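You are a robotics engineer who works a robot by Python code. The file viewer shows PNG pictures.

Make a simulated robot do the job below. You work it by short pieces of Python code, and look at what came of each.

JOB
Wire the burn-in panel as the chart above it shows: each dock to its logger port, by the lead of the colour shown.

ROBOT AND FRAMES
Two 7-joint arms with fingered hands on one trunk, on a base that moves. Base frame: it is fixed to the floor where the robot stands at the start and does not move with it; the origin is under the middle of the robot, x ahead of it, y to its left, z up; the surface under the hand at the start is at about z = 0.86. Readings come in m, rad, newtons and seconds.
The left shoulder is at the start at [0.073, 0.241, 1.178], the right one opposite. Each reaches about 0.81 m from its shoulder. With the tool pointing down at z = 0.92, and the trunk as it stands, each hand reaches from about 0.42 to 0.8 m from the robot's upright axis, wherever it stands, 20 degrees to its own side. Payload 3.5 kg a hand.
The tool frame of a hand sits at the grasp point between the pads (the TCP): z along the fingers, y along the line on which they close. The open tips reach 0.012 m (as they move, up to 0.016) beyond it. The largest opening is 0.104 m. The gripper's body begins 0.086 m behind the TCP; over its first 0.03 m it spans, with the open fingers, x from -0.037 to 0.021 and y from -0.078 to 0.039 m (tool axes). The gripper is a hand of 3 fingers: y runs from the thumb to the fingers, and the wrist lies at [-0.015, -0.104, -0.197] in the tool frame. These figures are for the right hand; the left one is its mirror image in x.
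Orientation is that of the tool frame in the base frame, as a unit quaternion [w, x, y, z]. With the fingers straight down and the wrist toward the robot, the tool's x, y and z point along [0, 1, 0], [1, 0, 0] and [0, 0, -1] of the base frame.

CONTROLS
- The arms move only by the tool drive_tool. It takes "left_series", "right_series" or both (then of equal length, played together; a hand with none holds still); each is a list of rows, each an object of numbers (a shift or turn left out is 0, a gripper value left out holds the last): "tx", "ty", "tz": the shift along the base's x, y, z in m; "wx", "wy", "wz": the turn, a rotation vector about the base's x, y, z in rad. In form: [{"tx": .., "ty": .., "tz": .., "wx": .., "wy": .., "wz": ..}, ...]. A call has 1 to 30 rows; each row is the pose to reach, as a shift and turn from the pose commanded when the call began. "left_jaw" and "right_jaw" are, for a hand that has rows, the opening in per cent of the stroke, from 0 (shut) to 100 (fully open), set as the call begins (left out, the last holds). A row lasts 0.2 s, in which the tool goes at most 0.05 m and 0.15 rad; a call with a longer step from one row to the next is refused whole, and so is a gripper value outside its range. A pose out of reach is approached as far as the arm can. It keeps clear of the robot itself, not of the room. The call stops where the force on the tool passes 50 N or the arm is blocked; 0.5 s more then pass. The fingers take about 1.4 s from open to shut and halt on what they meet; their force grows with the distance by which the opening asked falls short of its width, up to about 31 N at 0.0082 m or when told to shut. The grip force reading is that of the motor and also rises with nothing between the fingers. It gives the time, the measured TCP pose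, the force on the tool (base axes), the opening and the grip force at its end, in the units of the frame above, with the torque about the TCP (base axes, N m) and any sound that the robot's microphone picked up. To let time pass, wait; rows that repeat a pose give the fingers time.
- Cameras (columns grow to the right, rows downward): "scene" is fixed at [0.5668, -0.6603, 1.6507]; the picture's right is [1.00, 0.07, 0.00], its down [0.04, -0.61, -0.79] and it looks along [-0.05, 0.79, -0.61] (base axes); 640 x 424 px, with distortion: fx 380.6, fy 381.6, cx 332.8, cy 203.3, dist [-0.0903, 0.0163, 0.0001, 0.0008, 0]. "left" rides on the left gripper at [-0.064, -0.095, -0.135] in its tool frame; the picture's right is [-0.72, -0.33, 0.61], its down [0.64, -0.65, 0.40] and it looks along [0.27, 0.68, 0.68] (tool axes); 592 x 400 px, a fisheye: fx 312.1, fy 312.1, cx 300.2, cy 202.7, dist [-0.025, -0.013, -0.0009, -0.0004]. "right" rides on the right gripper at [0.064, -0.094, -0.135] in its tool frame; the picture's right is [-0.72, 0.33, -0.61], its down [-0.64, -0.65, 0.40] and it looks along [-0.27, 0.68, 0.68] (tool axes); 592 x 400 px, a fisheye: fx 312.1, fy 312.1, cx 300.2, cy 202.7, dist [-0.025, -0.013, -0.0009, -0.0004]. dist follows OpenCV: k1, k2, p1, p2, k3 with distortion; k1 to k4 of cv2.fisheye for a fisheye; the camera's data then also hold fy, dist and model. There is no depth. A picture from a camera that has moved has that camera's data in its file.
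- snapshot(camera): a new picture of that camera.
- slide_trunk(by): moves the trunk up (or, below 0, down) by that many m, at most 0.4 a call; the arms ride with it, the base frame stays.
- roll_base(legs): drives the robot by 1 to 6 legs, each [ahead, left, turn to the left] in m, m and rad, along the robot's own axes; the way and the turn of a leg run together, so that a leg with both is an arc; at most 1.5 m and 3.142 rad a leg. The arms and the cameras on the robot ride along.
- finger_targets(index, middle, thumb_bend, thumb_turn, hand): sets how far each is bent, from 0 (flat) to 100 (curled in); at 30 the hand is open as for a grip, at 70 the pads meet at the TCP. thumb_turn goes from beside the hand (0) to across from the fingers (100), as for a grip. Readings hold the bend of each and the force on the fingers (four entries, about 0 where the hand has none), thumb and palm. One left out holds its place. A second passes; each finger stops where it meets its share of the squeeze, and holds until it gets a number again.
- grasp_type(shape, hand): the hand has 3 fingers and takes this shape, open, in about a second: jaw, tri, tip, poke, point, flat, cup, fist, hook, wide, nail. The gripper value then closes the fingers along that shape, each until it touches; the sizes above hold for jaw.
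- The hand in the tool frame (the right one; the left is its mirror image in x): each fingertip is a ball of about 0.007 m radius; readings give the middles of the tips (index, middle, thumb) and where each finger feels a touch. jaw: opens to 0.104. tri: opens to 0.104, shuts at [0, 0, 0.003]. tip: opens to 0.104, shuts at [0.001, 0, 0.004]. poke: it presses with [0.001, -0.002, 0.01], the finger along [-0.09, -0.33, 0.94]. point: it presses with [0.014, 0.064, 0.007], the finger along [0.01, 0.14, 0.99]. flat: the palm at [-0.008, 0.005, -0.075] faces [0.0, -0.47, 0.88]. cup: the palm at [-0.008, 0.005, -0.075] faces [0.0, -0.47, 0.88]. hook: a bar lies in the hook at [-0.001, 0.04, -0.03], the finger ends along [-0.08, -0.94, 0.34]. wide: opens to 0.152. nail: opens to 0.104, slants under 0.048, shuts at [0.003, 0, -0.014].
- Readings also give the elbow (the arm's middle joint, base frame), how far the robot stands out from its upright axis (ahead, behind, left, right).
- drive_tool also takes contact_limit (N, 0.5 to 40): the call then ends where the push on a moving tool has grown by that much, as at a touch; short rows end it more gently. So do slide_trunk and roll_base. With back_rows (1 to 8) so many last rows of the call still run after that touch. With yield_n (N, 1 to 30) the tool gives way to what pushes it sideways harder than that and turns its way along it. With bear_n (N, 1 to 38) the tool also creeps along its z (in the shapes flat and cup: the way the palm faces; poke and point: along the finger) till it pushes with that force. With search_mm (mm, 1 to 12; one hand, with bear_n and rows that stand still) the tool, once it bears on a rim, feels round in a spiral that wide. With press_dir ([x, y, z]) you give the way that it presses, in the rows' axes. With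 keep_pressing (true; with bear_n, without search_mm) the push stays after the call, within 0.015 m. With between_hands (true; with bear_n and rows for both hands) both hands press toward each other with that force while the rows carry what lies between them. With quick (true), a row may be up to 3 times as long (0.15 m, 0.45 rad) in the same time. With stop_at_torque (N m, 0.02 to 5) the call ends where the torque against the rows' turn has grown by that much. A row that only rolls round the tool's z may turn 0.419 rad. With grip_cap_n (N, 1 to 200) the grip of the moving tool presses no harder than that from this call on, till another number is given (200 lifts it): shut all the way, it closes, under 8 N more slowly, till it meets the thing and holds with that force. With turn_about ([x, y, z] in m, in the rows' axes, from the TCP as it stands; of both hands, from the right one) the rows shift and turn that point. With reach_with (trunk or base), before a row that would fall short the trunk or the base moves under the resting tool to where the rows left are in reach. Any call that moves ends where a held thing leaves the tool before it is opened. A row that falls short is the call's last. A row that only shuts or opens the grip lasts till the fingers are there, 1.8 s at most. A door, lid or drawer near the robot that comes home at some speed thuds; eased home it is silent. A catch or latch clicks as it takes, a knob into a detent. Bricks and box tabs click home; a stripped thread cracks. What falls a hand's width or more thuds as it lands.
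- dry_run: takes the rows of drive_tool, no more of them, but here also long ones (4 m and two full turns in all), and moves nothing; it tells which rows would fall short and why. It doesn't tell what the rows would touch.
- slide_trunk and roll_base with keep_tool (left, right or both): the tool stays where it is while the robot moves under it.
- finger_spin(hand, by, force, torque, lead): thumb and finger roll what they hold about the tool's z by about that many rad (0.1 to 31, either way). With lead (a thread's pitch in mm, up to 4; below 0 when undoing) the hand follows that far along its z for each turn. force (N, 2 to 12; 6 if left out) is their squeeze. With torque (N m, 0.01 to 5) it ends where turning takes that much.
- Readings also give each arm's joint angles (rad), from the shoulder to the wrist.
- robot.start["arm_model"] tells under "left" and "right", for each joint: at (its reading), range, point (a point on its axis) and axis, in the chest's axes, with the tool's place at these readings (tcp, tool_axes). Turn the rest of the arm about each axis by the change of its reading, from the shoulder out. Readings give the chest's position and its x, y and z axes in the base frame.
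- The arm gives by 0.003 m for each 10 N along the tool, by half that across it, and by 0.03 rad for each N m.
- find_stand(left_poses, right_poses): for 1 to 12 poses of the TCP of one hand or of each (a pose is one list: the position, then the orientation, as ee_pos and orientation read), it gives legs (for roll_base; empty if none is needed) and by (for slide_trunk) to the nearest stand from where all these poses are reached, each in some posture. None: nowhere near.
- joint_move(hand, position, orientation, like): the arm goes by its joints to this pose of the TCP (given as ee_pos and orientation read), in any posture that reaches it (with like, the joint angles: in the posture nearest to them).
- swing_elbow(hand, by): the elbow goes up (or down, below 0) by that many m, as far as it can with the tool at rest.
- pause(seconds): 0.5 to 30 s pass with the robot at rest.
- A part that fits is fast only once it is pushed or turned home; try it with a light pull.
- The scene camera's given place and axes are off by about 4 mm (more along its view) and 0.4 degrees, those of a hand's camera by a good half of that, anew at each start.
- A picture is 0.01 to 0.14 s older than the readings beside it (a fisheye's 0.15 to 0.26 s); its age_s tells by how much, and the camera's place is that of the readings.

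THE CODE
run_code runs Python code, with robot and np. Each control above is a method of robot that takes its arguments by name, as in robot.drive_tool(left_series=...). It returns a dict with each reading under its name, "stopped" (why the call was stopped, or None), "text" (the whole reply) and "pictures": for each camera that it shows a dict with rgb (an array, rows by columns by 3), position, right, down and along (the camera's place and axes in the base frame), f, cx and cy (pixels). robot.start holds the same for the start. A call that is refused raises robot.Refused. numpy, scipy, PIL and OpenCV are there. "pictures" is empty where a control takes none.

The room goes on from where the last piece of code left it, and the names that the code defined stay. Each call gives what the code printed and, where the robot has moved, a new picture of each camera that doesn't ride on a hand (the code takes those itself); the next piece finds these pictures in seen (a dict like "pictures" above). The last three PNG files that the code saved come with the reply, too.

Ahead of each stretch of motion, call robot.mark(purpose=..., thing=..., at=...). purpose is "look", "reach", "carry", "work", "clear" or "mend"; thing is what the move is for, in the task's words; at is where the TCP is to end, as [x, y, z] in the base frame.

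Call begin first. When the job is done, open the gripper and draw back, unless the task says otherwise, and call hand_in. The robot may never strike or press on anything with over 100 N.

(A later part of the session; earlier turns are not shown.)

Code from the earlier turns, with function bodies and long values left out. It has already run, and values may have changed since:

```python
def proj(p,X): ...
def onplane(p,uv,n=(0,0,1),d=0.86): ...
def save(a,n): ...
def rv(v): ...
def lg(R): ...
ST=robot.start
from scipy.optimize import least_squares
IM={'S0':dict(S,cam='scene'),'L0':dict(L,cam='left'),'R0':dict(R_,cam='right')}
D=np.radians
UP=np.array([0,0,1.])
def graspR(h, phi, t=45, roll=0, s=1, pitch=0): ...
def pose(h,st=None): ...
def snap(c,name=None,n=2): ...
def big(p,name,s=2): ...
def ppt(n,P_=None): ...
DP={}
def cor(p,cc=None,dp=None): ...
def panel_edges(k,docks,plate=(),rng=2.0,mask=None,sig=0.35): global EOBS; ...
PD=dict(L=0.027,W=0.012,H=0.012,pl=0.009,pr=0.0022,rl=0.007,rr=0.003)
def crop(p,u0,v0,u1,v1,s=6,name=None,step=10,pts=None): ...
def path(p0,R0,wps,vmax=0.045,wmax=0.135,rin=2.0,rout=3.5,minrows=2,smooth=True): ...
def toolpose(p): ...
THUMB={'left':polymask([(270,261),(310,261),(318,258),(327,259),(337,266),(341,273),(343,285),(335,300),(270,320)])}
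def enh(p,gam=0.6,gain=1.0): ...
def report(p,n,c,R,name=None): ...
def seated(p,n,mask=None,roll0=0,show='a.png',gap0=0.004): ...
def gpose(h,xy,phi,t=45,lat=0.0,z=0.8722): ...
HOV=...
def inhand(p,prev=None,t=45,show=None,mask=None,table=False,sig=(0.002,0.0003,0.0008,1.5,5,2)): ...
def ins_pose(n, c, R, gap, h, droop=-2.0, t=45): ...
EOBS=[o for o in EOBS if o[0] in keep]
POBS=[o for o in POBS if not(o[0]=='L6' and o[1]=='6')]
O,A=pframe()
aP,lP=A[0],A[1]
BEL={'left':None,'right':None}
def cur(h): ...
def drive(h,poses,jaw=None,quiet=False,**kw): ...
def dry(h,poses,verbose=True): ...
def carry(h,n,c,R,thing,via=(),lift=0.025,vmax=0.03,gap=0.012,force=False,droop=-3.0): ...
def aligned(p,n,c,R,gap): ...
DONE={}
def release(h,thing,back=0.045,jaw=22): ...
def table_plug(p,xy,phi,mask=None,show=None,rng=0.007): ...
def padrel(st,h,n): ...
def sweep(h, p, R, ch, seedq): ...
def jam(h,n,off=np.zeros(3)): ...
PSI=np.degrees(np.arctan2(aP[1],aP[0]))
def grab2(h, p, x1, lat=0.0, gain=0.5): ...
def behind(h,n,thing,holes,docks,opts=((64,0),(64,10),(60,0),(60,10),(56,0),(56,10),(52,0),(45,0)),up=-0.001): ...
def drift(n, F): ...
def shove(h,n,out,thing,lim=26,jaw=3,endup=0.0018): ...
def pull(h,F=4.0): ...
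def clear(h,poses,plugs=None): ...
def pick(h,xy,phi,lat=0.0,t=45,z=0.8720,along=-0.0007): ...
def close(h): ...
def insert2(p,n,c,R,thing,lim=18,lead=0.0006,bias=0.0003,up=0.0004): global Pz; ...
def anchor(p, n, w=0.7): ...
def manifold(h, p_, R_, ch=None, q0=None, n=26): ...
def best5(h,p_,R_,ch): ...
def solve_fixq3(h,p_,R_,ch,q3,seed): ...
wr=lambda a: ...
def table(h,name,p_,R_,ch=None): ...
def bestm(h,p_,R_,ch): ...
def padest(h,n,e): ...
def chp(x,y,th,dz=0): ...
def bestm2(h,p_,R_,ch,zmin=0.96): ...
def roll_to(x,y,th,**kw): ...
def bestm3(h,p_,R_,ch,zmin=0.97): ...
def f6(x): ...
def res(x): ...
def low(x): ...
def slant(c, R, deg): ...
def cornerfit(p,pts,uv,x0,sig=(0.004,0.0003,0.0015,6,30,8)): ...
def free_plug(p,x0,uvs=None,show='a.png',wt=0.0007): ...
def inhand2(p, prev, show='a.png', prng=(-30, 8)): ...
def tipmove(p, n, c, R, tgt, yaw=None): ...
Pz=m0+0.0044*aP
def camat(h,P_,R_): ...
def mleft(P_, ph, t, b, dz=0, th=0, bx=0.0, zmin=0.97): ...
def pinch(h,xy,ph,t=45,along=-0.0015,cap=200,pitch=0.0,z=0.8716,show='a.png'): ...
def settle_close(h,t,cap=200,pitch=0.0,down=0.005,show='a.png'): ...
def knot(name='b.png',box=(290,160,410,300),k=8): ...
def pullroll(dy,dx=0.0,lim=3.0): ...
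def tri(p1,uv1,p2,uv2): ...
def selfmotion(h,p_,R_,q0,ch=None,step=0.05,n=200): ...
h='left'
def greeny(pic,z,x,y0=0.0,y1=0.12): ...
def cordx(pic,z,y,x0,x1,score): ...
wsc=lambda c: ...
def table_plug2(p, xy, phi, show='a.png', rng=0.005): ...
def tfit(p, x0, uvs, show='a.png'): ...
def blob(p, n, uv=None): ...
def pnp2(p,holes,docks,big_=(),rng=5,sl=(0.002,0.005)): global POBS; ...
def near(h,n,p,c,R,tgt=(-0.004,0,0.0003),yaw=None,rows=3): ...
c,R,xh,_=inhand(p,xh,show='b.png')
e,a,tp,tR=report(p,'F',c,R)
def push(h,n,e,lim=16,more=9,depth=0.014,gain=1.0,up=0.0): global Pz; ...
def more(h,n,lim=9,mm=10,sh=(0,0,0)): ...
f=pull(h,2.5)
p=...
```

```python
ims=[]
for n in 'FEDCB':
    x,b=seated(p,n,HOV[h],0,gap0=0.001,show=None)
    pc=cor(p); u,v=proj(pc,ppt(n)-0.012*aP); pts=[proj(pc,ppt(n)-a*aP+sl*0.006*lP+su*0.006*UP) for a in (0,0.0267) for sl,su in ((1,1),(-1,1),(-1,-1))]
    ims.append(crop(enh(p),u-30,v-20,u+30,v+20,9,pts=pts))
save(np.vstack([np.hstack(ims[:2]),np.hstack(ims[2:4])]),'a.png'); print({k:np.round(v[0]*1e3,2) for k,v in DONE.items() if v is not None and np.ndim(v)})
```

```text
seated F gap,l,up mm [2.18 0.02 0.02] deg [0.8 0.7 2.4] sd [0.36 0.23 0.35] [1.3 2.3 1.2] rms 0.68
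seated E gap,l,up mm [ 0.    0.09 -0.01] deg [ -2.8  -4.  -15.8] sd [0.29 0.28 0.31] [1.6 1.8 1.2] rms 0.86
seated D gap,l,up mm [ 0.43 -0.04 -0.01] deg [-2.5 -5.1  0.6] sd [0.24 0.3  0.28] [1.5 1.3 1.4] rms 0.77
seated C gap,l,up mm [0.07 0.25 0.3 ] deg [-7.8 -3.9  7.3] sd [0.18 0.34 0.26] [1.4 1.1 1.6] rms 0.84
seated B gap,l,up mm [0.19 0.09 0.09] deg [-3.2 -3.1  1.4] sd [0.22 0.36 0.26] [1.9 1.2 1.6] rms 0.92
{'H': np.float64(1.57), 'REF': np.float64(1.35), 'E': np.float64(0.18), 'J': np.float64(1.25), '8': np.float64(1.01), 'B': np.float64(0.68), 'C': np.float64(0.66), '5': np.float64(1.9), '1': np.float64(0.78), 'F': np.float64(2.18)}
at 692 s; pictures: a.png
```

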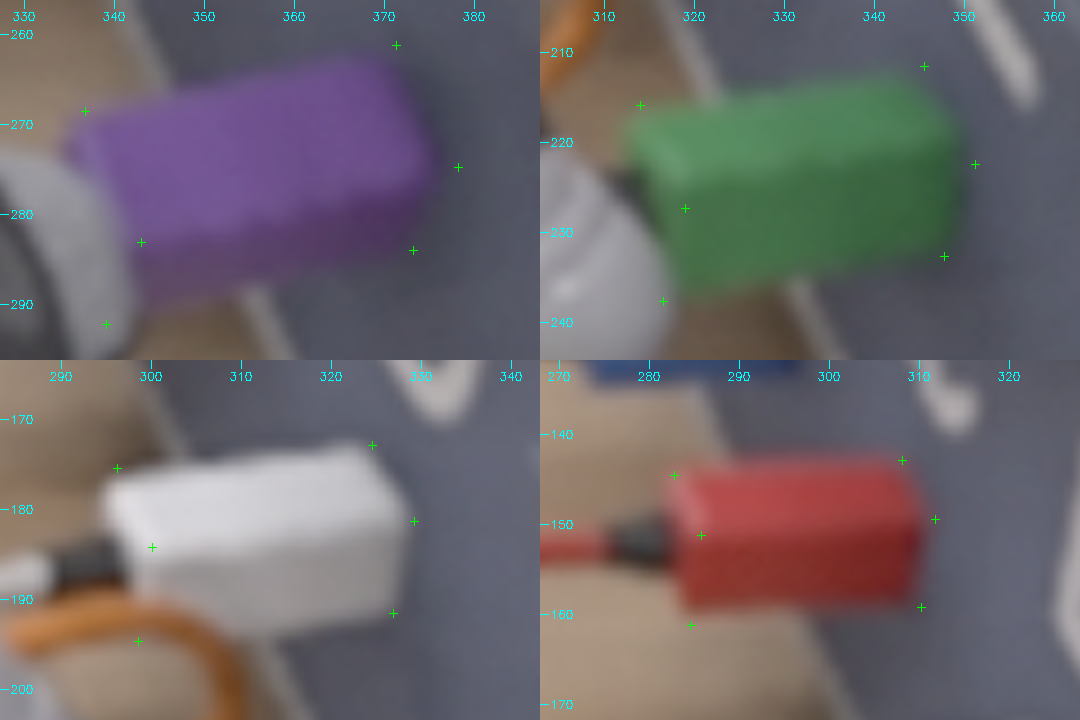

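```python
def repress(h,n,p,x,t=47,F=11,thing=''):
    # grip the seated plug again and press it home
    tp,tR=toolpose(cor(p)); p0,R0=cur(h); Rg=graspR(h,PSI,t)
    G=ppt(n)-aP*(x[0]+0.0155)+UP*0.0012-Rg@np.array([0,-0.0005,0.003]); G=G-(tp-p0)
    robot.mark(purpose='work',thing=thing,at=G.tolist())
    drive(h,path(p0,R0,[(G-0.012*Rg[:,2],Rg),(G,Rg)],vmax=0.012,wmax=0.06,rin=1,rout=2),jaw=22,quiet=True)
    drive(h,[(G,Rg)]*3,jaw=0,grip_cap_n=200); m0=pose(h)[0]
    if ST[h+'_finger forces'][0]<3: return None
    r=drive(h,[(G+aP*0.0015*i-drift(n,F)*lP*i/7,Rg) for i in range(1,8)],contact_limit=F); print('moved',(A@(pose(h)[0]-m0)*1e3).round(1),'pad',*padrel(ST,h,n))
    return r
def letgo(h,n,thing,back=0.045,jaw=22):
    # ease the push to about 1 N, open, draw back
    BEL[h]=None; f=-(np.array(ST[h+'_contact_force'])@aP); d=max(f-2.5,0)/2000.; p0,R0=cur(h); q=p0-aP*d+drift(n,max(f-2.5,0))*lP; tgt=q-back*R0[:,2]
    robot.mark(purpose='clear',thing=thing,at=tgt.tolist())
    drive(h,[(0.5*(p0+q),R0),(q,R0)],quiet=True); print('eased to',np.round(A@np.array(ST[h+'_contact_force']),1))
    drive(h,[(q,R0),(q,R0)]+path(q,R0,[(tgt,R0)],vmax=0.015,rin=2,rout=2),jaw=jaw)
r=repress(h,'F',p,DONE['F'],thing='purple plug in F, pressed home')
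if r:
    letgo(h,'F','purple plug in F'); p=snap(h,n=3); pnp2(p,['G','7','6'],['6','7'],big_=['7']); x,b=seated(p,'F',HOV[h],0,gap0=0.001,show='a.png'); DONE['F']=x; seated(p,'E',HOV[h],0,gap0=0.001,show=None); big(p,'b.png')
```

```text
t=695.4 stop=None p=[0.6948 0.0614 0.9037] F=[1.1, 1.8, -0.1] T=[0.0, -0.02, 0.0] w=0.0064 g=31.1 ff=[29.3, 0.0, 0.1, 0.0, 27.9, 0.1]
   tips [[-0.0011, 0.0112, 0.0041], [0.0089, -0.004, -0.0564], [0.0003, -0.01, 0.002]] q [1.576, 0.216, -1.497, 1.29, 0.414, -1.845, 2.855]
    left_mean force: [0.39, 0.56, 0.34] | left_touch: [[-0.0005, 0.0076, 0.0042], -, [0.0002, -0.0062, 0.0022]] | right_mean force: [0.1, -0.11, 0.0] | left joints allow a turn about the tool's z of: [6.283, -1.396]
t=697.1 stop=stopped in row 6 (left hand): the force on the tool changed by as much as was asked; the commanded pose now lies on the row's line, as far along as the tool got p=[0.695  0.0611 0.9038] F=[-4.4, 0.7, 1.4] T=[0.02, 0.0, 0.02] w=0.0065 g=31.0 ff=[30.5, 0.0, 0.0, 0.1, 29.2, 0.0]
   tips [[-0.0011, 0.0112, 0.0041], [0.0094, -0.0032, -0.0586], [0.0003, -0.01, 0.002]] q [1.59, 0.209, -1.518, 1.274, 0.436, -1.836, 2.862]
    left_touch: [[-0.0013, 0.0073, 0.0036], -, [0.0003, -0.0063, 0.0024]] | left joints allow a turn about the tool's z of: [6.283, -1.396] | stopped in row 6 (left hand): the force on the tool changed by as much as was asked; the commanded pose now lies on the row's line, as far along as the tool got
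moved [ 0.2 -0.3  0.1] pad [-17.7   0.    2. ] [-4.4  1.   1.4]
eased to [-1.9  0.9  2.5]
t=700.2 stop=None p=[0.6641 0.0602 0.9355] F=[0.0, -0.1, -0.5] T=[0.0, 0.02, 0.0] w=0.0256 g=0.1 ff=[0.1, 0.0, 0.0, 0.0, 0.1, 0.0]
   tips [[-0.0017, 0.0191, 0.0039], [0.0091, -0.0046, -0.0483], [-0.0008, -0.0201, 0.0034]] q [1.611, 0.272, -1.473, 1.48, 0.457, -1.988, 2.878]
    left joints allow a turn about the tool's z of: [6.283, -0.175]
pnp L277 [('G', [-0.1, -0.2]), ('6', [0.4, 0.1]), ('7', [0.2, 0.1])] edges 34 rms 0.42 slack [ 0.8  1.2  2.1 -2.3  2.   1.4]
seated F gap,l,up mm [1.75 0.11 0.07] deg [ 0.7 -1.2  1.1] sd [0.37 0.22 0.35] [1.4 2.4 1.1] rms 0.60
seated E gap,l,up mm [ 0.26  0.13 -0.02] deg [  0.8  -0.  -15.4] sd [0.36 0.28 0.32] [2.  2.1 1.2] rms 0.79
at 700 s; pictures: scene, a.png, b.png
```

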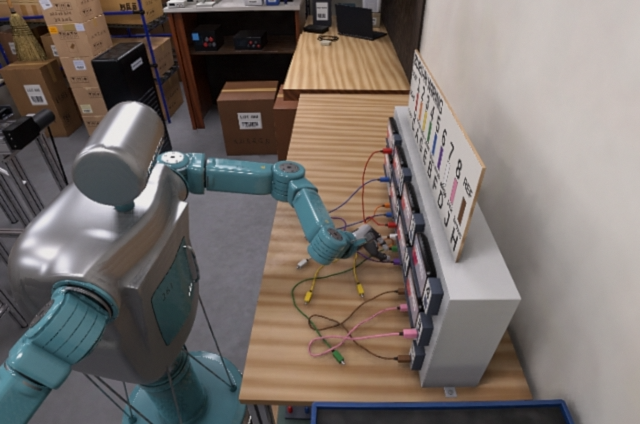

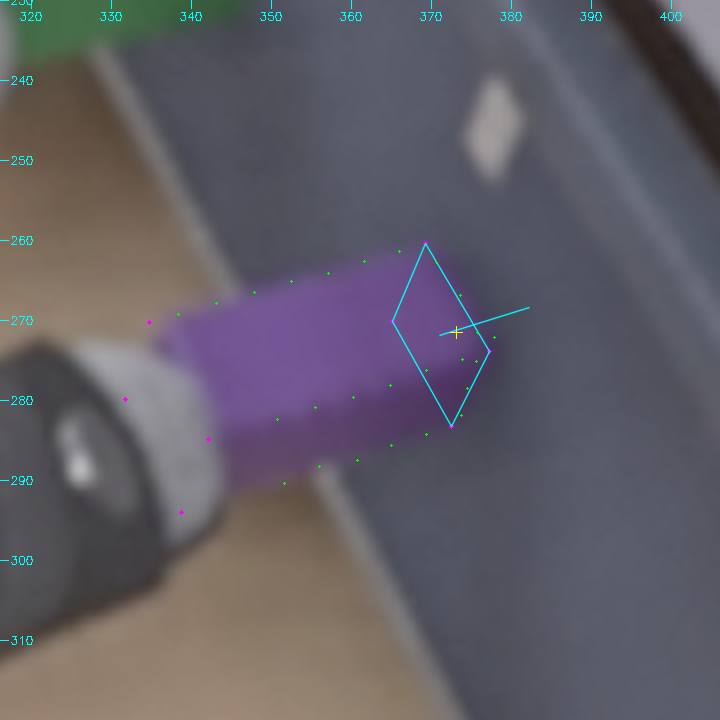

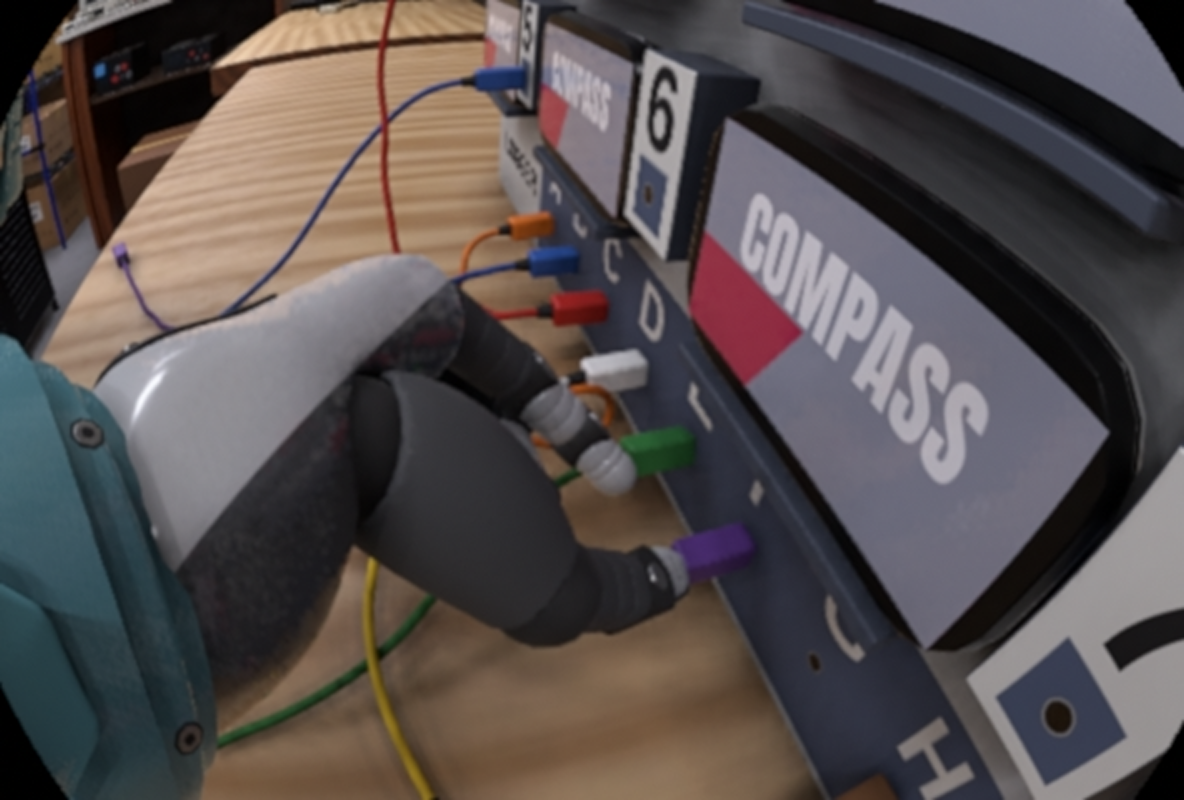

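```python
s=snap('scene',n=3); c0=onplane(cor(s),np.array([280+643/8,160+1030/8]),d=0.869); print(c0)
G,Rg=gpose(h,(0.598,-0.010),-72,50); Hv=G-0.05*Rg[:,2]; BEL[h]=None; p0,R0=cur(h)
pa=path(p0,R0,[(np.array([0.625,0.045,0.942]),graspR(h,-28,48)),(Hv,Rg)],vmax=0.03,wmax=0.135); print(len(pa),clear(h,pa)); r=dry(h,pa+[(G,Rg)])
if 'every row' in r['text']:
    robot.mark(purpose='reach',thing='yellow lead',at=G.tolist()); drive(h,pa,jaw=22); p=snap(h,n=3); big(p,'a.png'); s=knot('b.png',box=(280,160,410,310),k=8)
```

```text
[ 0.6016 -0.0162  0.869 ]
14 (0.024, 0, 12, 'panel')
every row is in reach
t=703.3 stop=None p=[0.5868 0.0276 0.9024] F=[0.7, -0.7, -0.3] T=[-0.01, 0.0, 0.03] w=0.0253 g=0.0 ff=[0.0, 0.0, 0.0, 0.0, 0.0, 0.0]
   tips [[-0.0017, 0.0191, 0.0039], [0.0091, -0.0046, -0.0483], [-0.0008, -0.0201, 0.0034]] q [1.585, 0.983, -1.632, 2.028, 0.492, -0.654, 2.182]
    left joints allow a turn about the tool's z of: [6.283, -2.618]
at 703 s; pictures: scene, a.png, b.png
```

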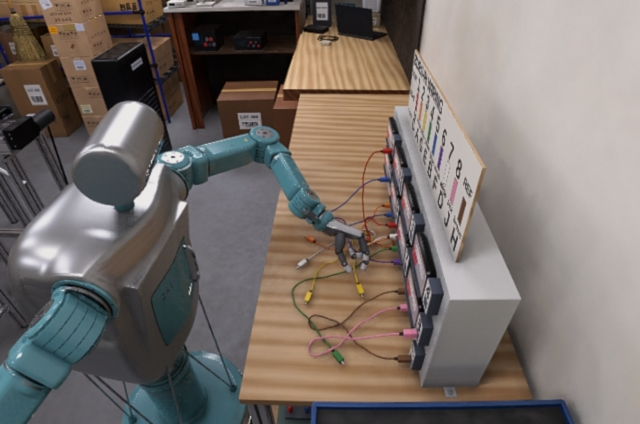

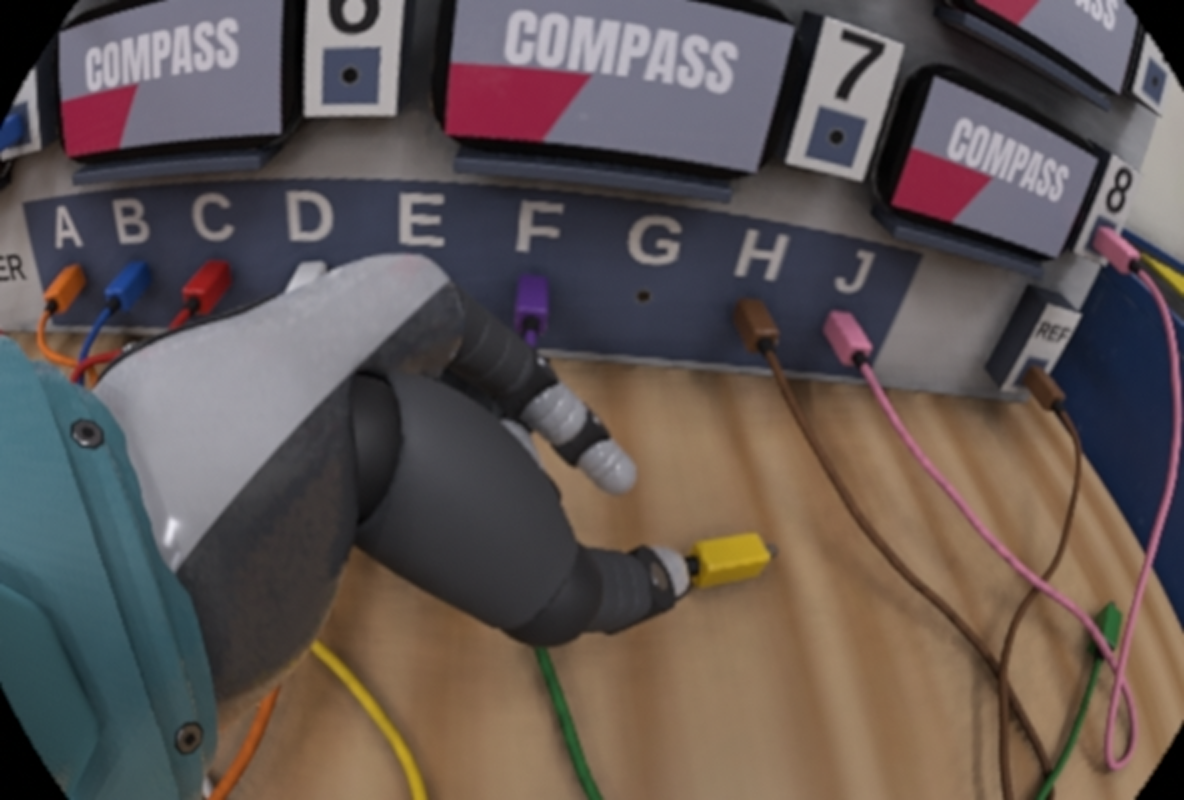

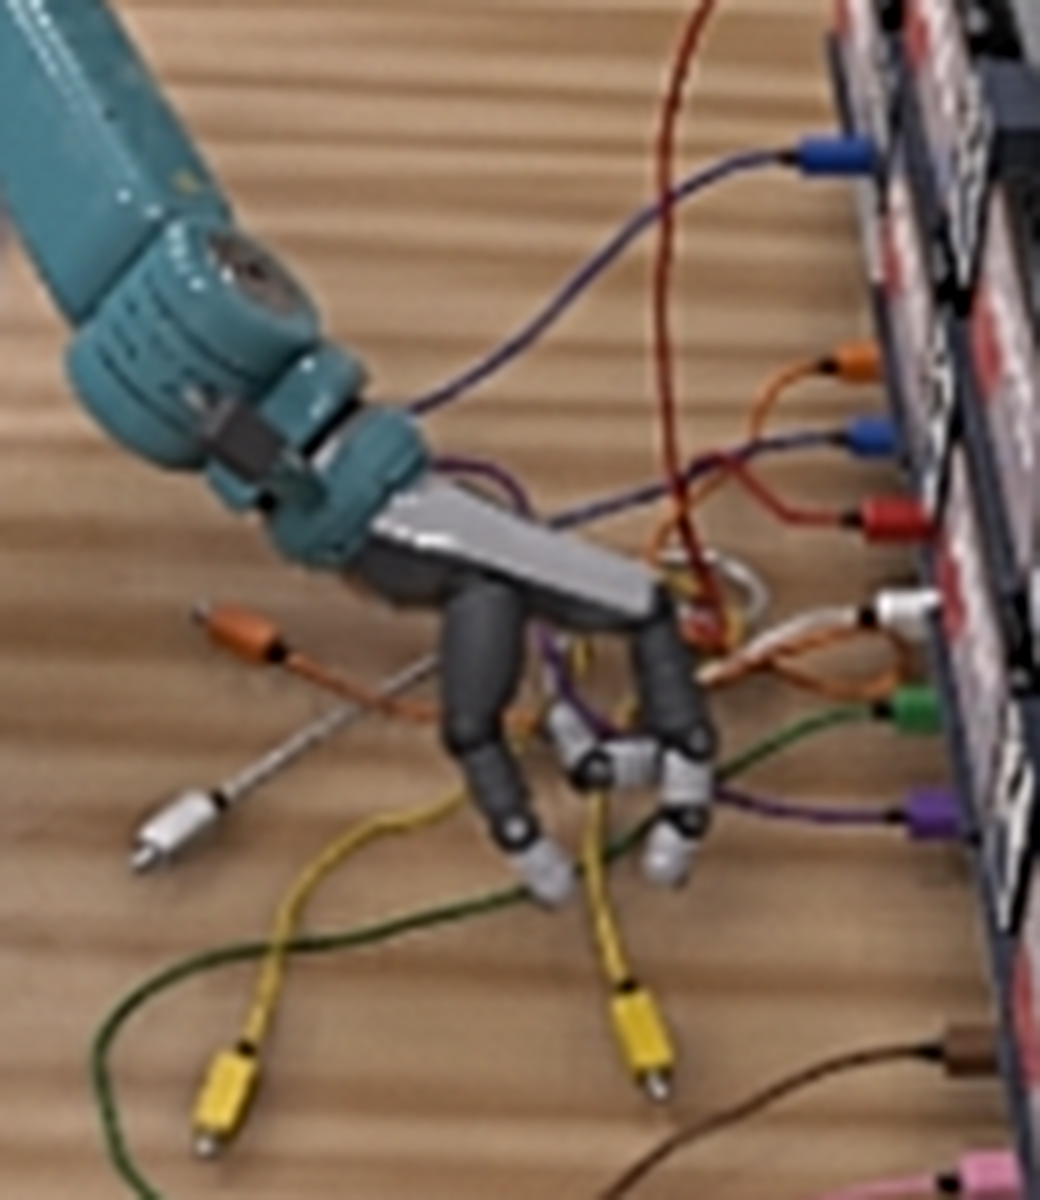

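```python
pnp2(p,['G','7','6'],['6','7']); c0=onplane(cor(p),np.array([365,280.]),d=0.868); print(c0)
xy1,_=table_plug(p,c0[:2],-70,show='a.png')
tp,tR=toolpose(cor(p)); print('vision - cmd',((tp-cur(h)[0])*1e3).round(1),'vision - reading',((tp-pose(h)[0])*1e3).round(1))
```

```text
pnp L279 [('G', [0.0, 0.1]), ('7', [-0.3, 0.1]), ('6', [0.1, 0.2])] edges 35 rms 0.28 slack [-0.1 -0.2  0.1 -0.2 -2.5  0.5]
[ 0.5997 -0.0162  0.868 ]
plug centre [ 0.6002 -0.0144] phi,roll,pitch [-75.2   5.9   0.7] score 0.72 rms 0.89 n 38
vision - cmd [ 0.   0.1 -0.4] vision - reading [-0.4  1.4  1.5]
at 703 s; pictures: a.png
```

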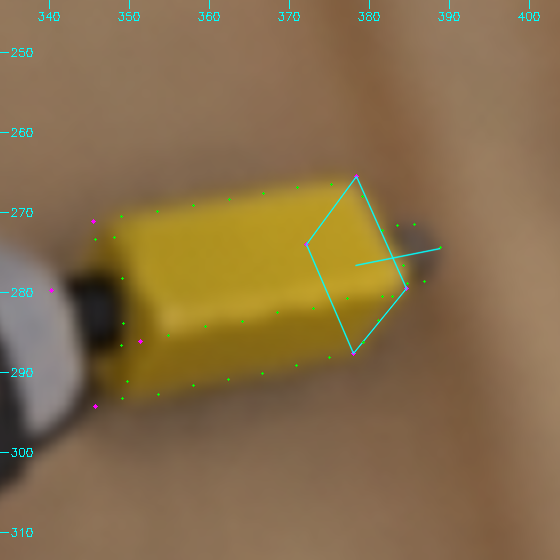

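```python
def pick(h,xy,phi,lat=0.0,t=45,z=0.8720,along=-0.0007,jaw=22):
    G,Rg=gpose(h,xy,phi,t,lat,z); G=G+along*np.array([np.cos(D(phi)),np.sin(D(phi)),0]); p0,R0=cur(h)
    pa=path(p0,R0,[(G+[0,0,0.016]-0.008*Rg[:,2]*[1,1,0],Rg),(G+[0,0,0.007]-0.004*Rg[:,2]*[1,1,0],Rg)],vmax=0.009,wmax=0.06,rin=1,rout=0)+[(G+[0,0,0.003],Rg),(G+[0,0,0.001],Rg)]
    drive(h,pa,jaw=jaw,quiet=True)
    drive(h,[(G-[0,0,0.0003],Rg),(G-[0,0,0.0012],Rg),(G-[0,0,0.002],Rg)],jaw=jaw,contact_limit=2.0)
    dz=pose(h)[0][2]-z; print('dz',round(dz,4),'dxy',(pose(h)[0]-G)[:2])
    return dz
out=pinch(h,xy1[:2],-74.5,t=52,along=-0.0003,cap=200)
if out: c,R,xh=out
```

```text
t=706.9 stop=stopped in row 3 (left hand): the force on the tool changed by as much as was asked; the commanded pose now lies on the row's line, as far along as the tool got p=[ 0.6008 -0.0129  0.8711] F=[-0.8, 0.5, -0.6] T=[0.01, 0.02, -0.01] w=0.0212 g=10.0 ff=[4.0, 0.0, 0.0, 0.0, 4.0, 0.1]
   tips [[-0.0011, 0.0112, 0.0028], [0.0084, -0.0041, -0.0496], [-0.0011, -0.0136, 0.0013]] q [1.489, 0.841, -1.616, 1.897, 0.374, -0.6, 2.241]
    left_touch: [[-0.0008, 0.0059, 0.002], -, [-0.0001, -0.0074, 0.0005]] | left joints allow a turn about the tool's z of: [6.283, -2.793] | stopped in row 3 (left hand): the force on the tool changed by as much as was asked; the commanded pose now lies on the row's line, as far along as the tool got
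dz -0.0005 dxy [ 0.0004 -0.0014]
t=708.2 stop=None p=[ 0.6002 -0.0132  0.8719] F=[0.5, 0.2, -0.4] T=[-0.01, -0.01, 0.0] w=0.0156 g=14.6 ff=[10.0, 0.0, 0.0, 0.1, 9.9, 0.0]
   tips [[-0.0014, 0.0112, 0.0029], [0.008, -0.0013, -0.0579], [-0.0008, -0.0114, 0.0024]] q [1.492, 0.841, -1.616, 1.899, 0.377, -0.6, 2.239]
    left_mean force: [0.03, 0.06, -0.01] | left_touch: [[-0.0019, 0.0061, 0.0025], -, [0.0004, -0.0054, 0.0024]] | right_mean force: [-0.19, 0.35, 0.15] | left joints allow a turn about the tool's z of: [6.283, -2.793]
in hand: mm [13.46  0.15 -1.96] deg [-3.6 11.3  0.9] sd [0.27 0.33 0.42] [0.9 1.  1.6] rms 1.00 n 23 tip(a,l,up) [24.6 -1.1 -7.6]
at 708 s; pictures: scene, a.png
```

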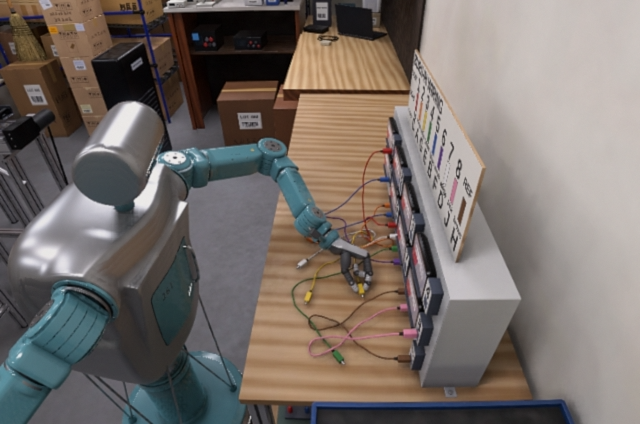

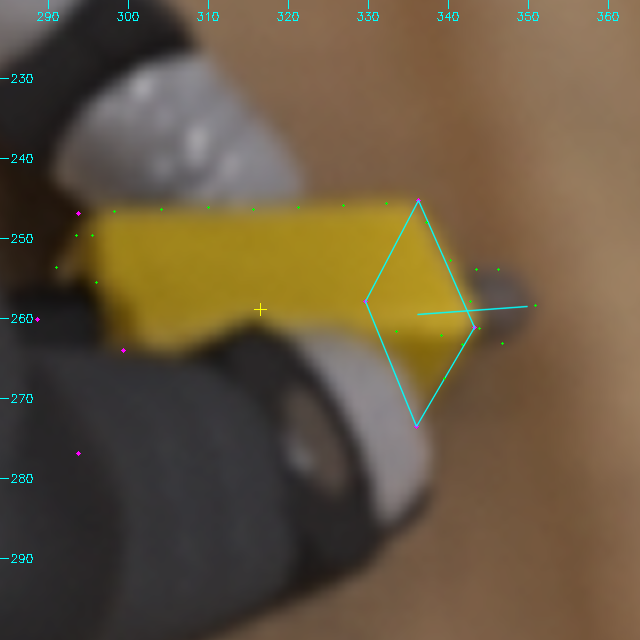

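```python
BEL[h]=None; p0,R0=cur(h)
via=[(p0+[0.003,0.001,0.02],graspR(h,-68,52)),(np.array([0.635,0.0,0.902]),graspR(h,-30,52))]
Pi,Ri=ins_pose('G',c,R,0.012,h,droop=-3)
pa=path(p0,R0,via+[(Pi-0.02*aP+[0,0,0.005],Ri),(Pi,Ri)],vmax=0.03); print(clear(h,pa))
p=carry(h,'G',c,R,'yellow plug to port G',via=via,lift=0,droop=-3)
if p: big(p,'b.png'); c,R,xh,_=inhand(p,xh,show='a.png')
```

```text
(0.0094, 14, 1, 'F')
rows 15
every row is in reach
t=711.5 stop=None p=[0.6815 0.012  0.9032] F=[0.3, 0.7, -0.4] T=[0.0, 0.01, -0.03] w=0.0137 g=14.0 ff=[10.0, 0.0, 0.1, 0.0, 9.5, 0.0]
   tips [[-0.0007, 0.0118, 0.0033], [0.0077, -0.0015, -0.0589], [-0.0021, -0.0109, 0.0024]] q [1.494, 0.061, -1.449, 1.215, 0.244, -1.932, 2.971]
    left_touch: [[-0.0019, 0.0072, 0.0029], -, [-0.0015, -0.006, 0.0017]] | left joints allow a turn about the tool's z of: [6.283, -1.047]
in hand: mm [13.92  0.31 -1.77] deg [-3.1 11.2 -2.2] sd [0.23 0.27 0.31] [0.9 1.  1.4] rms 0.86 n 23 tip(a,l,up) [25.5 -0.5 -7. ]
at 711 s; pictures: scene, b.png, a.png
```

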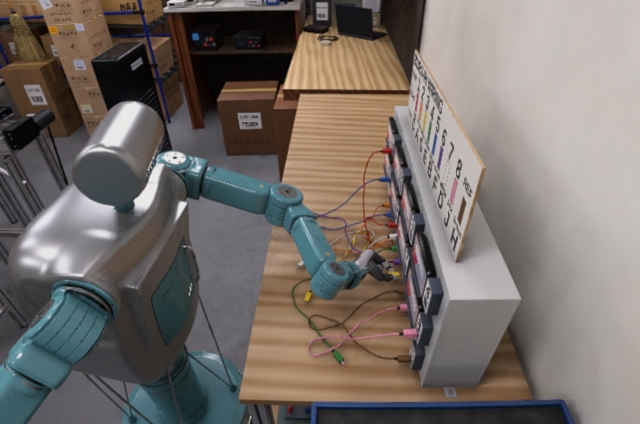

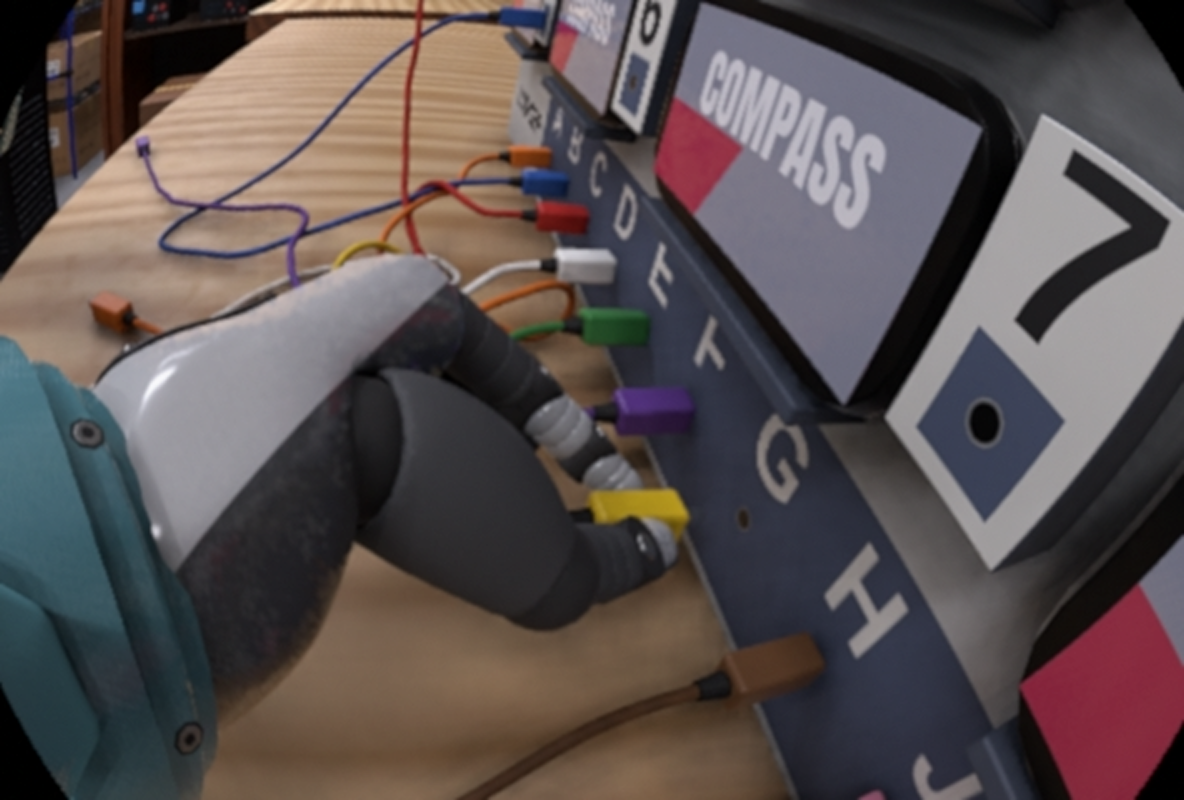

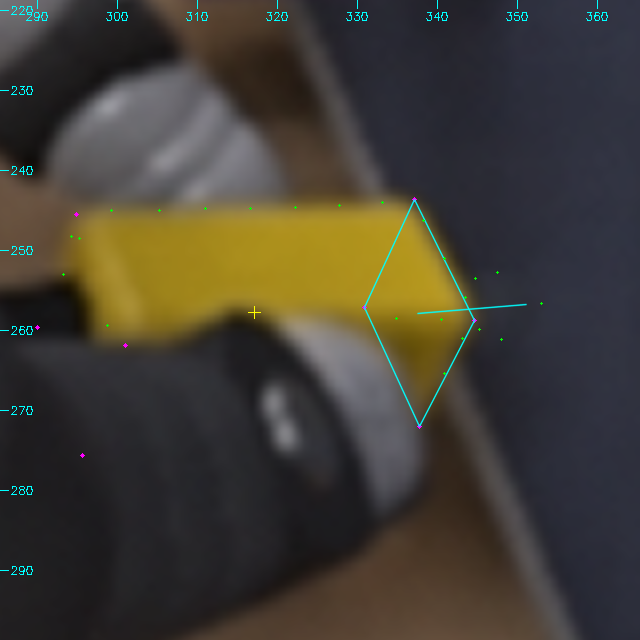

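```python
pnp2(p,['G','7','6'],['6','7'],big_=['7']); anchor(p,'G'); e,a,tp,tR=report(p,'G',c,R,'a.png')
Pa,Ra=aligned(p,'G',c,R,0.004); print(np.degrees(lg(Ra@cur(h)[1].T))); Pb,Rb=tipmove(p,'G',c,R,(-0.004,0,0)); r=dry(h,[(Pb,Rb),(Pb+0.02*aP,Rb)]); r=dry(h,[(Pa,Ra),(Pa+0.02*aP,Ra)])
```

```text
pnp L282 [('G', [-8.5, 0.1]), ('6', [-0.0, 3.1]), ('7', [-10.7, -0.1])] edges 5 rms 1.33 slack [ 1.8 -1.9  0.4  0.2  3.7  4.2]
residual too large [ 8.5164 -0.1471]
tip - socket (a,l,up) mm [-8.04  1.85  1.41] yaw,elev deg [-0.1 -2.6] | vision tool - reading mm [ 2.2 -0.1  1.4]
[ 3.2449 -2.4153 -0.0002]
every row is in reach
every row is in reach
at 711 s; pictures: scene, a.png
```

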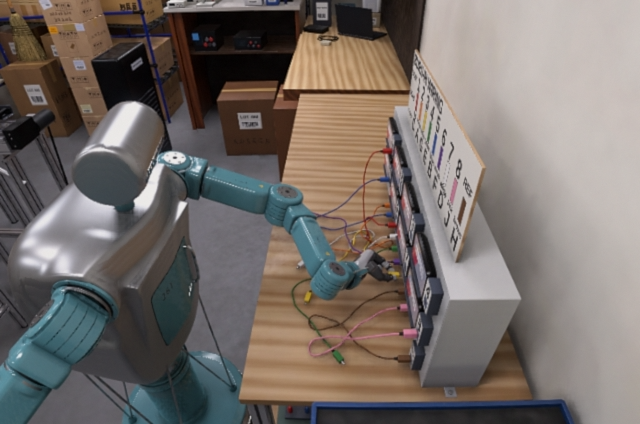

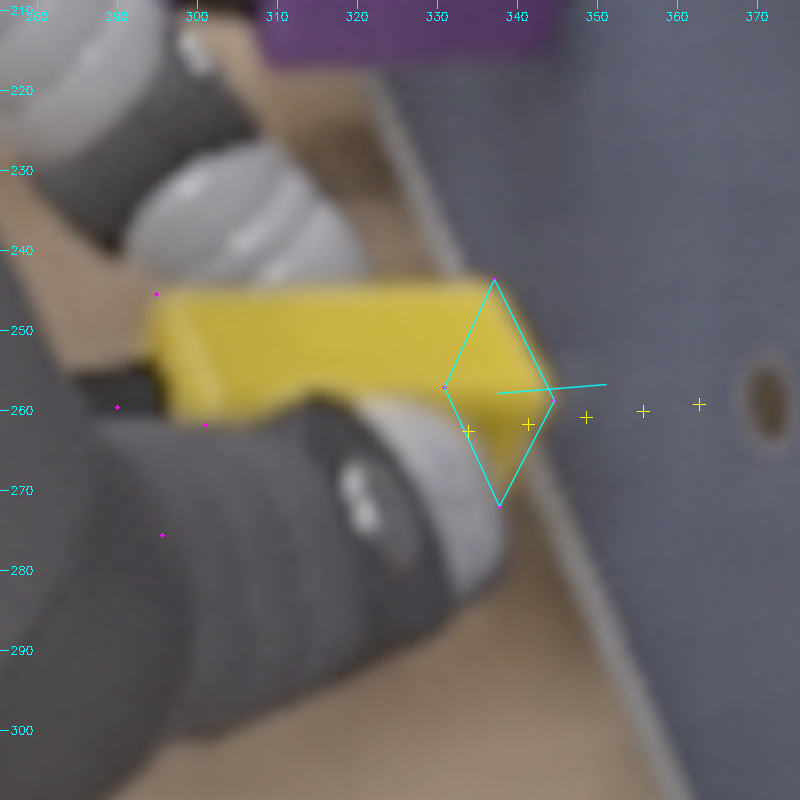

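```python
def pnp3(p,holes,docks,sl=(0.002,0.005),uv={}):
    global POBS,EOBS
    k=p['name']; DP.pop(k,None); POBS=[o for o in POBS if o[0]!=k]; EOBS=[o for o in EOBS if o[0]!=k]
    POBS+=[(k,n,blob(p,n,uv.get(n))) for n in holes]
    for it in range(3):
        b=[o for o in POBS if o[0]==k]; e=[o for o in EOBS if o[0]==k]
        Xb=np.array([ppt(o[1]) for o in b]).reshape(-1,3); ub=np.array([o[2] for o in b]).reshape(-1,2)
        Xe=np.array([ppt(o[1])*(1-o[3])+ppt(o[2])*o[3] for o in e]).reshape(-1,3); ue=np.array([o[4] for o in e]).reshape(-1,2); ne=np.array([o[5] for o in e]).reshape(-1,2)
        rob=lambda a: a/(1+(a/2)**2)**0.42
        def res(x):
            q=cor(IM[k],None,{k:x}); r=[x/np.repeat(sl,3),(rob if it else (lambda a:a))(((proj(q,Xb)-ub)/0.3).ravel())]
            if len(e): r.append(rob(((proj(q,Xe)-ue)*ne).sum(1)/0.5))
            return np.concatenate(r)
        s_=least_squares(res,DP.get(k,np.zeros(6)),x_scale=0.001); DP[k]=s_.x
        if it<2: panel_edges(k,docks,rng=2.5-0.5*it)
    print('pnp',k,[(o[1],np.round(proj(cor(p),ppt(o[1]))-o[2],1).tolist()) for o in b],'edges',len(e),'rms %.2f'%np.sqrt(np.mean(s_.fun**2)),'slack',np.round(s_.x*1e3,1))
pnp3(p,['G','7','6'],['6','7']); anchor(p,'G'); e,a,tp,tR=report(p,'G',c,R,'a.png')
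for n in 'FEH': seated(p,n,THUMB[h],0,gap0=0.001,show=None)
```

```text
pnp L282 [('G', [-0.1, -0.2]), ('7', [0.2, 0.4]), ('6', [9.2, 3.4])] edges 30 rms 0.85 slack [-3.2 -1.8 -1.   0.2 -1.1 -1.7]
anchor [0.1 0.2] [-0.05 -0.11]
tip - socket (a,l,up) mm [-13.9    2.7    1.02] yaw,elev deg [ 0.3 -2.6] | vision tool - reading mm [-3.6  0.2  1. ]
seated F gap,l,up mm [ 0.48  0.22 -0.23] deg [-4.3 -5.   4.6] sd [0.23 0.29 0.28] [1.1 1.  1.2] rms 0.92
seated E gap,l,up mm [0.28 0.12 0.28] deg [ -4.8  -4.  -15.3] sd [0.25 0.33 0.25] [1.4 1.1 1. ] rms 1.05
seated H gap,l,up mm [ 1.03 -0.17 -0.32] deg [ 1.8 -1.2 -3.2] sd [0.34 0.13 0.36] [0.4 0.9 0.7] rms 0.83
at 711 s; pictures: a.png
```

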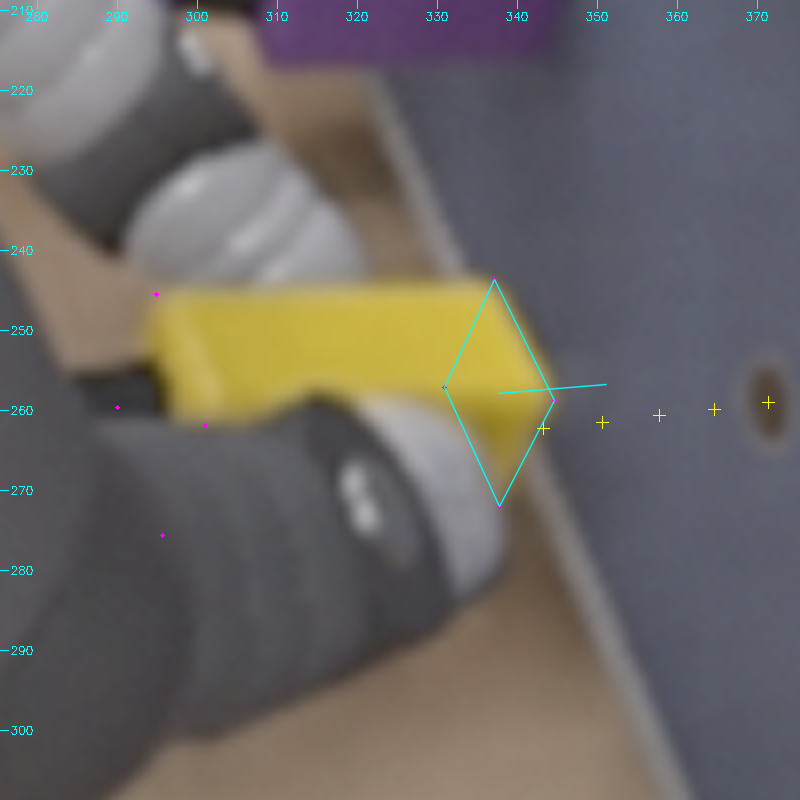

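```python
def near(h,n,p,c,R,tgt=(-0.004,0,0.0003),elev=0.0,gain=1.0):
    tp,tR=toolpose(cor(p)); p0,R0=cur(h); a=tR@R[:,0]; want=aP*np.cos(D(elev))+UP*np.sin(D(elev)); w=np.cross(a,want)*gain; Rw=rv(w)
    Pa=p0+ppt(n)+np.array(tgt)@A-Rw@tR@(c+R[:,0]*PD['pl'])-tp
    drive(h,[(p0+(Pa-p0)*f,rv(w*f)@R0) for f in (0.45,0.85,1)]); return snap(h,n=3)
pnp3(p,['G','7'],['6','7']); anchor(p,'G')
robot.mark(purpose='work',thing='yellow plug into port G',at=(cur(h)[0]+0.023*aP).tolist())
p=near(h,'G',p,c,R,tgt=(-0.005,0,0.0002)); c,R,xh,_=inhand(p,xh,show='b.png'); pnp3(p,['G','7'],['6','7']); e,a,tp,tR=report(p,'G',c,R,'a.png')
```

```text
pnp L282 [('G', [-0.1, -0.2]), ('7', [0.2, 0.4])] edges 33 rms 0.58 slack [-3.3 -1.8 -1.   0.7 -1.2 -2.1]
anchor [0.1 0.2] [-0.04 -0.08]
t=712.3 stop=None p=[0.6897 0.0102 0.9007] F=[-0.8, 0.4, 0.5] T=[0.01, 0.0, -0.01] w=0.014 g=13.2 ff=[9.9, 0.1, 0.0, 0.0, 9.4, 0.0]
   tips [[-0.0001, 0.0118, 0.0027], [0.0077, -0.0015, -0.0589], [-0.0014, -0.0112, 0.0023]] q [1.487, 0.044, -1.464, 1.169, 0.211, -1.894, 2.991]
    left_touch: [[-0.0014, 0.0071, 0.003], -, [-0.0011, -0.0055, 0.0026]] | left joints allow a turn about the tool's z of: [6.283, -0.873]
in hand: mm [14.53  0.34 -1.62] deg [-4.4 11.4 -2.3] sd [0.25 0.27 0.31] [0.9 1.1 1.4] rms 0.89 n 24 tip(a,l,up) [25.7 -1.  -7.5]
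pnp L283 [('G', [2.0, -2.0]), ('7', [0.1, 0.2])] edges 35 rms 0.70 slack [ 1.1 -0.5 -1.3  1.7  1.4  0. ]
tip - socket (a,l,up) mm [-1.78 -1.11 -1.2 ] yaw,elev deg [-1.  -0.5] | vision tool - reading mm [ 0.  -0.5  0.7]
at 712 s; pictures: scene, b.png, a.png
```

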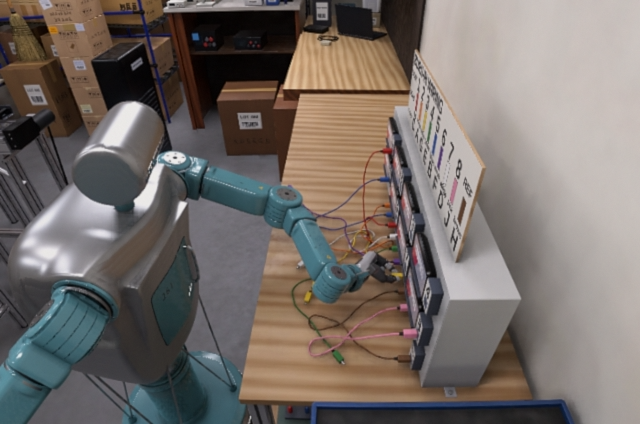

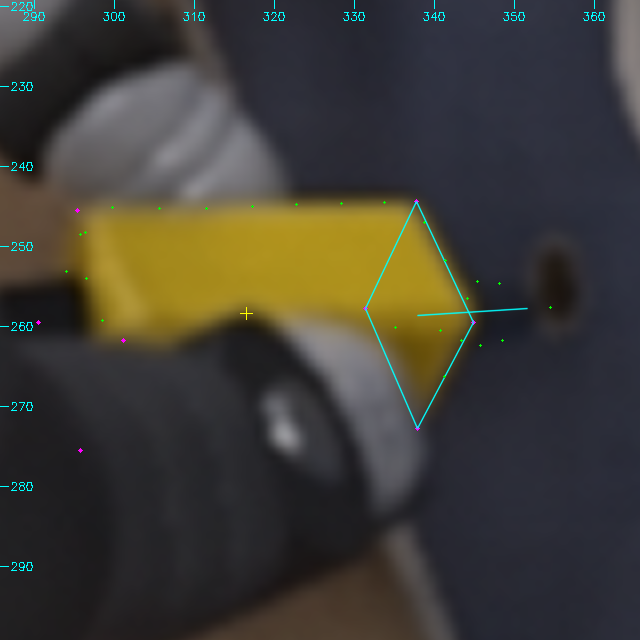

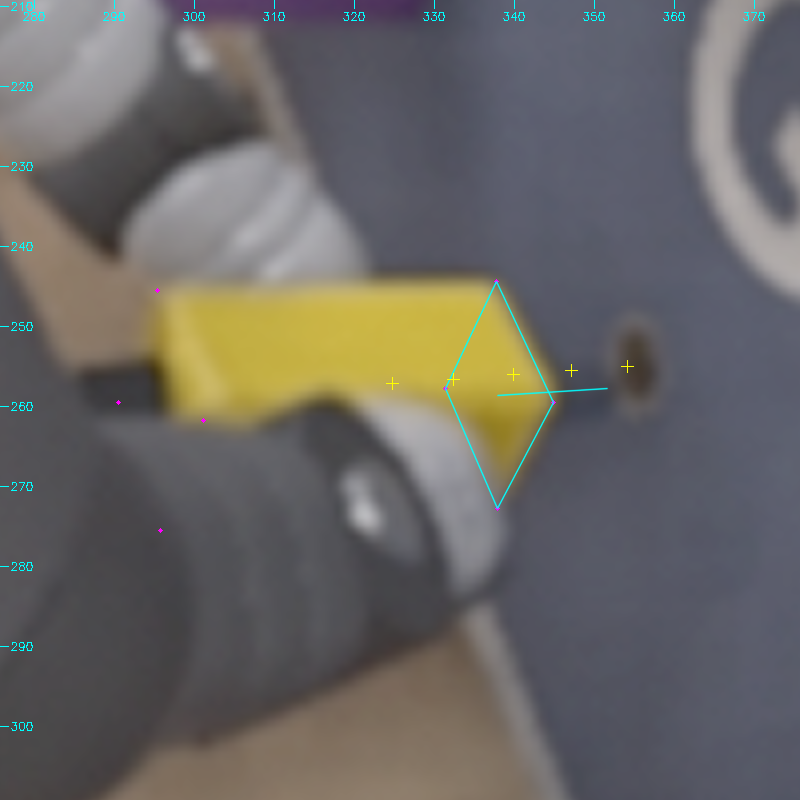

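```python
ok,d=push(h,'G',np.array([-0.0024,-0.0011,-0.0012]),gain=0.95); p=snap(h,n=1); crop(enh(p),280,210,380,300,8,'a.png')
```

```text
t=714.2 stop=None p=[0.6982 0.0118 0.903 ] F=[-12.2, 2.1, 1.1] T=[0.0, 0.02, 0.0] w=0.013 g=30.8 ff=[29.8, 0.1, 0.0, 0.0, 27.6, 0.1]
   tips [[-0.0001, 0.0118, 0.0027], [0.0079, -0.0021, -0.0578], [0.0011, -0.0102, 0.0009]] q [1.496, 0.019, -1.456, 1.1, 0.209, -1.857, 2.971]
    left_touch: [[-0.0012, 0.0083, 0.0037], -, [0.0004, -0.0052, 0.0008]] | left joints allow a turn about the tool's z of: [6.283, -0.873]
depth,l,up mm [6.2 0.  1.2] pad [-18.4   1.2   1.7] [-12.1   2.8   1.1] no snap
F [-12.1   2.8   1.1] M at mouth [-0.007  0.006 -0.056]
at 714 s; pictures: scene, a.png
```

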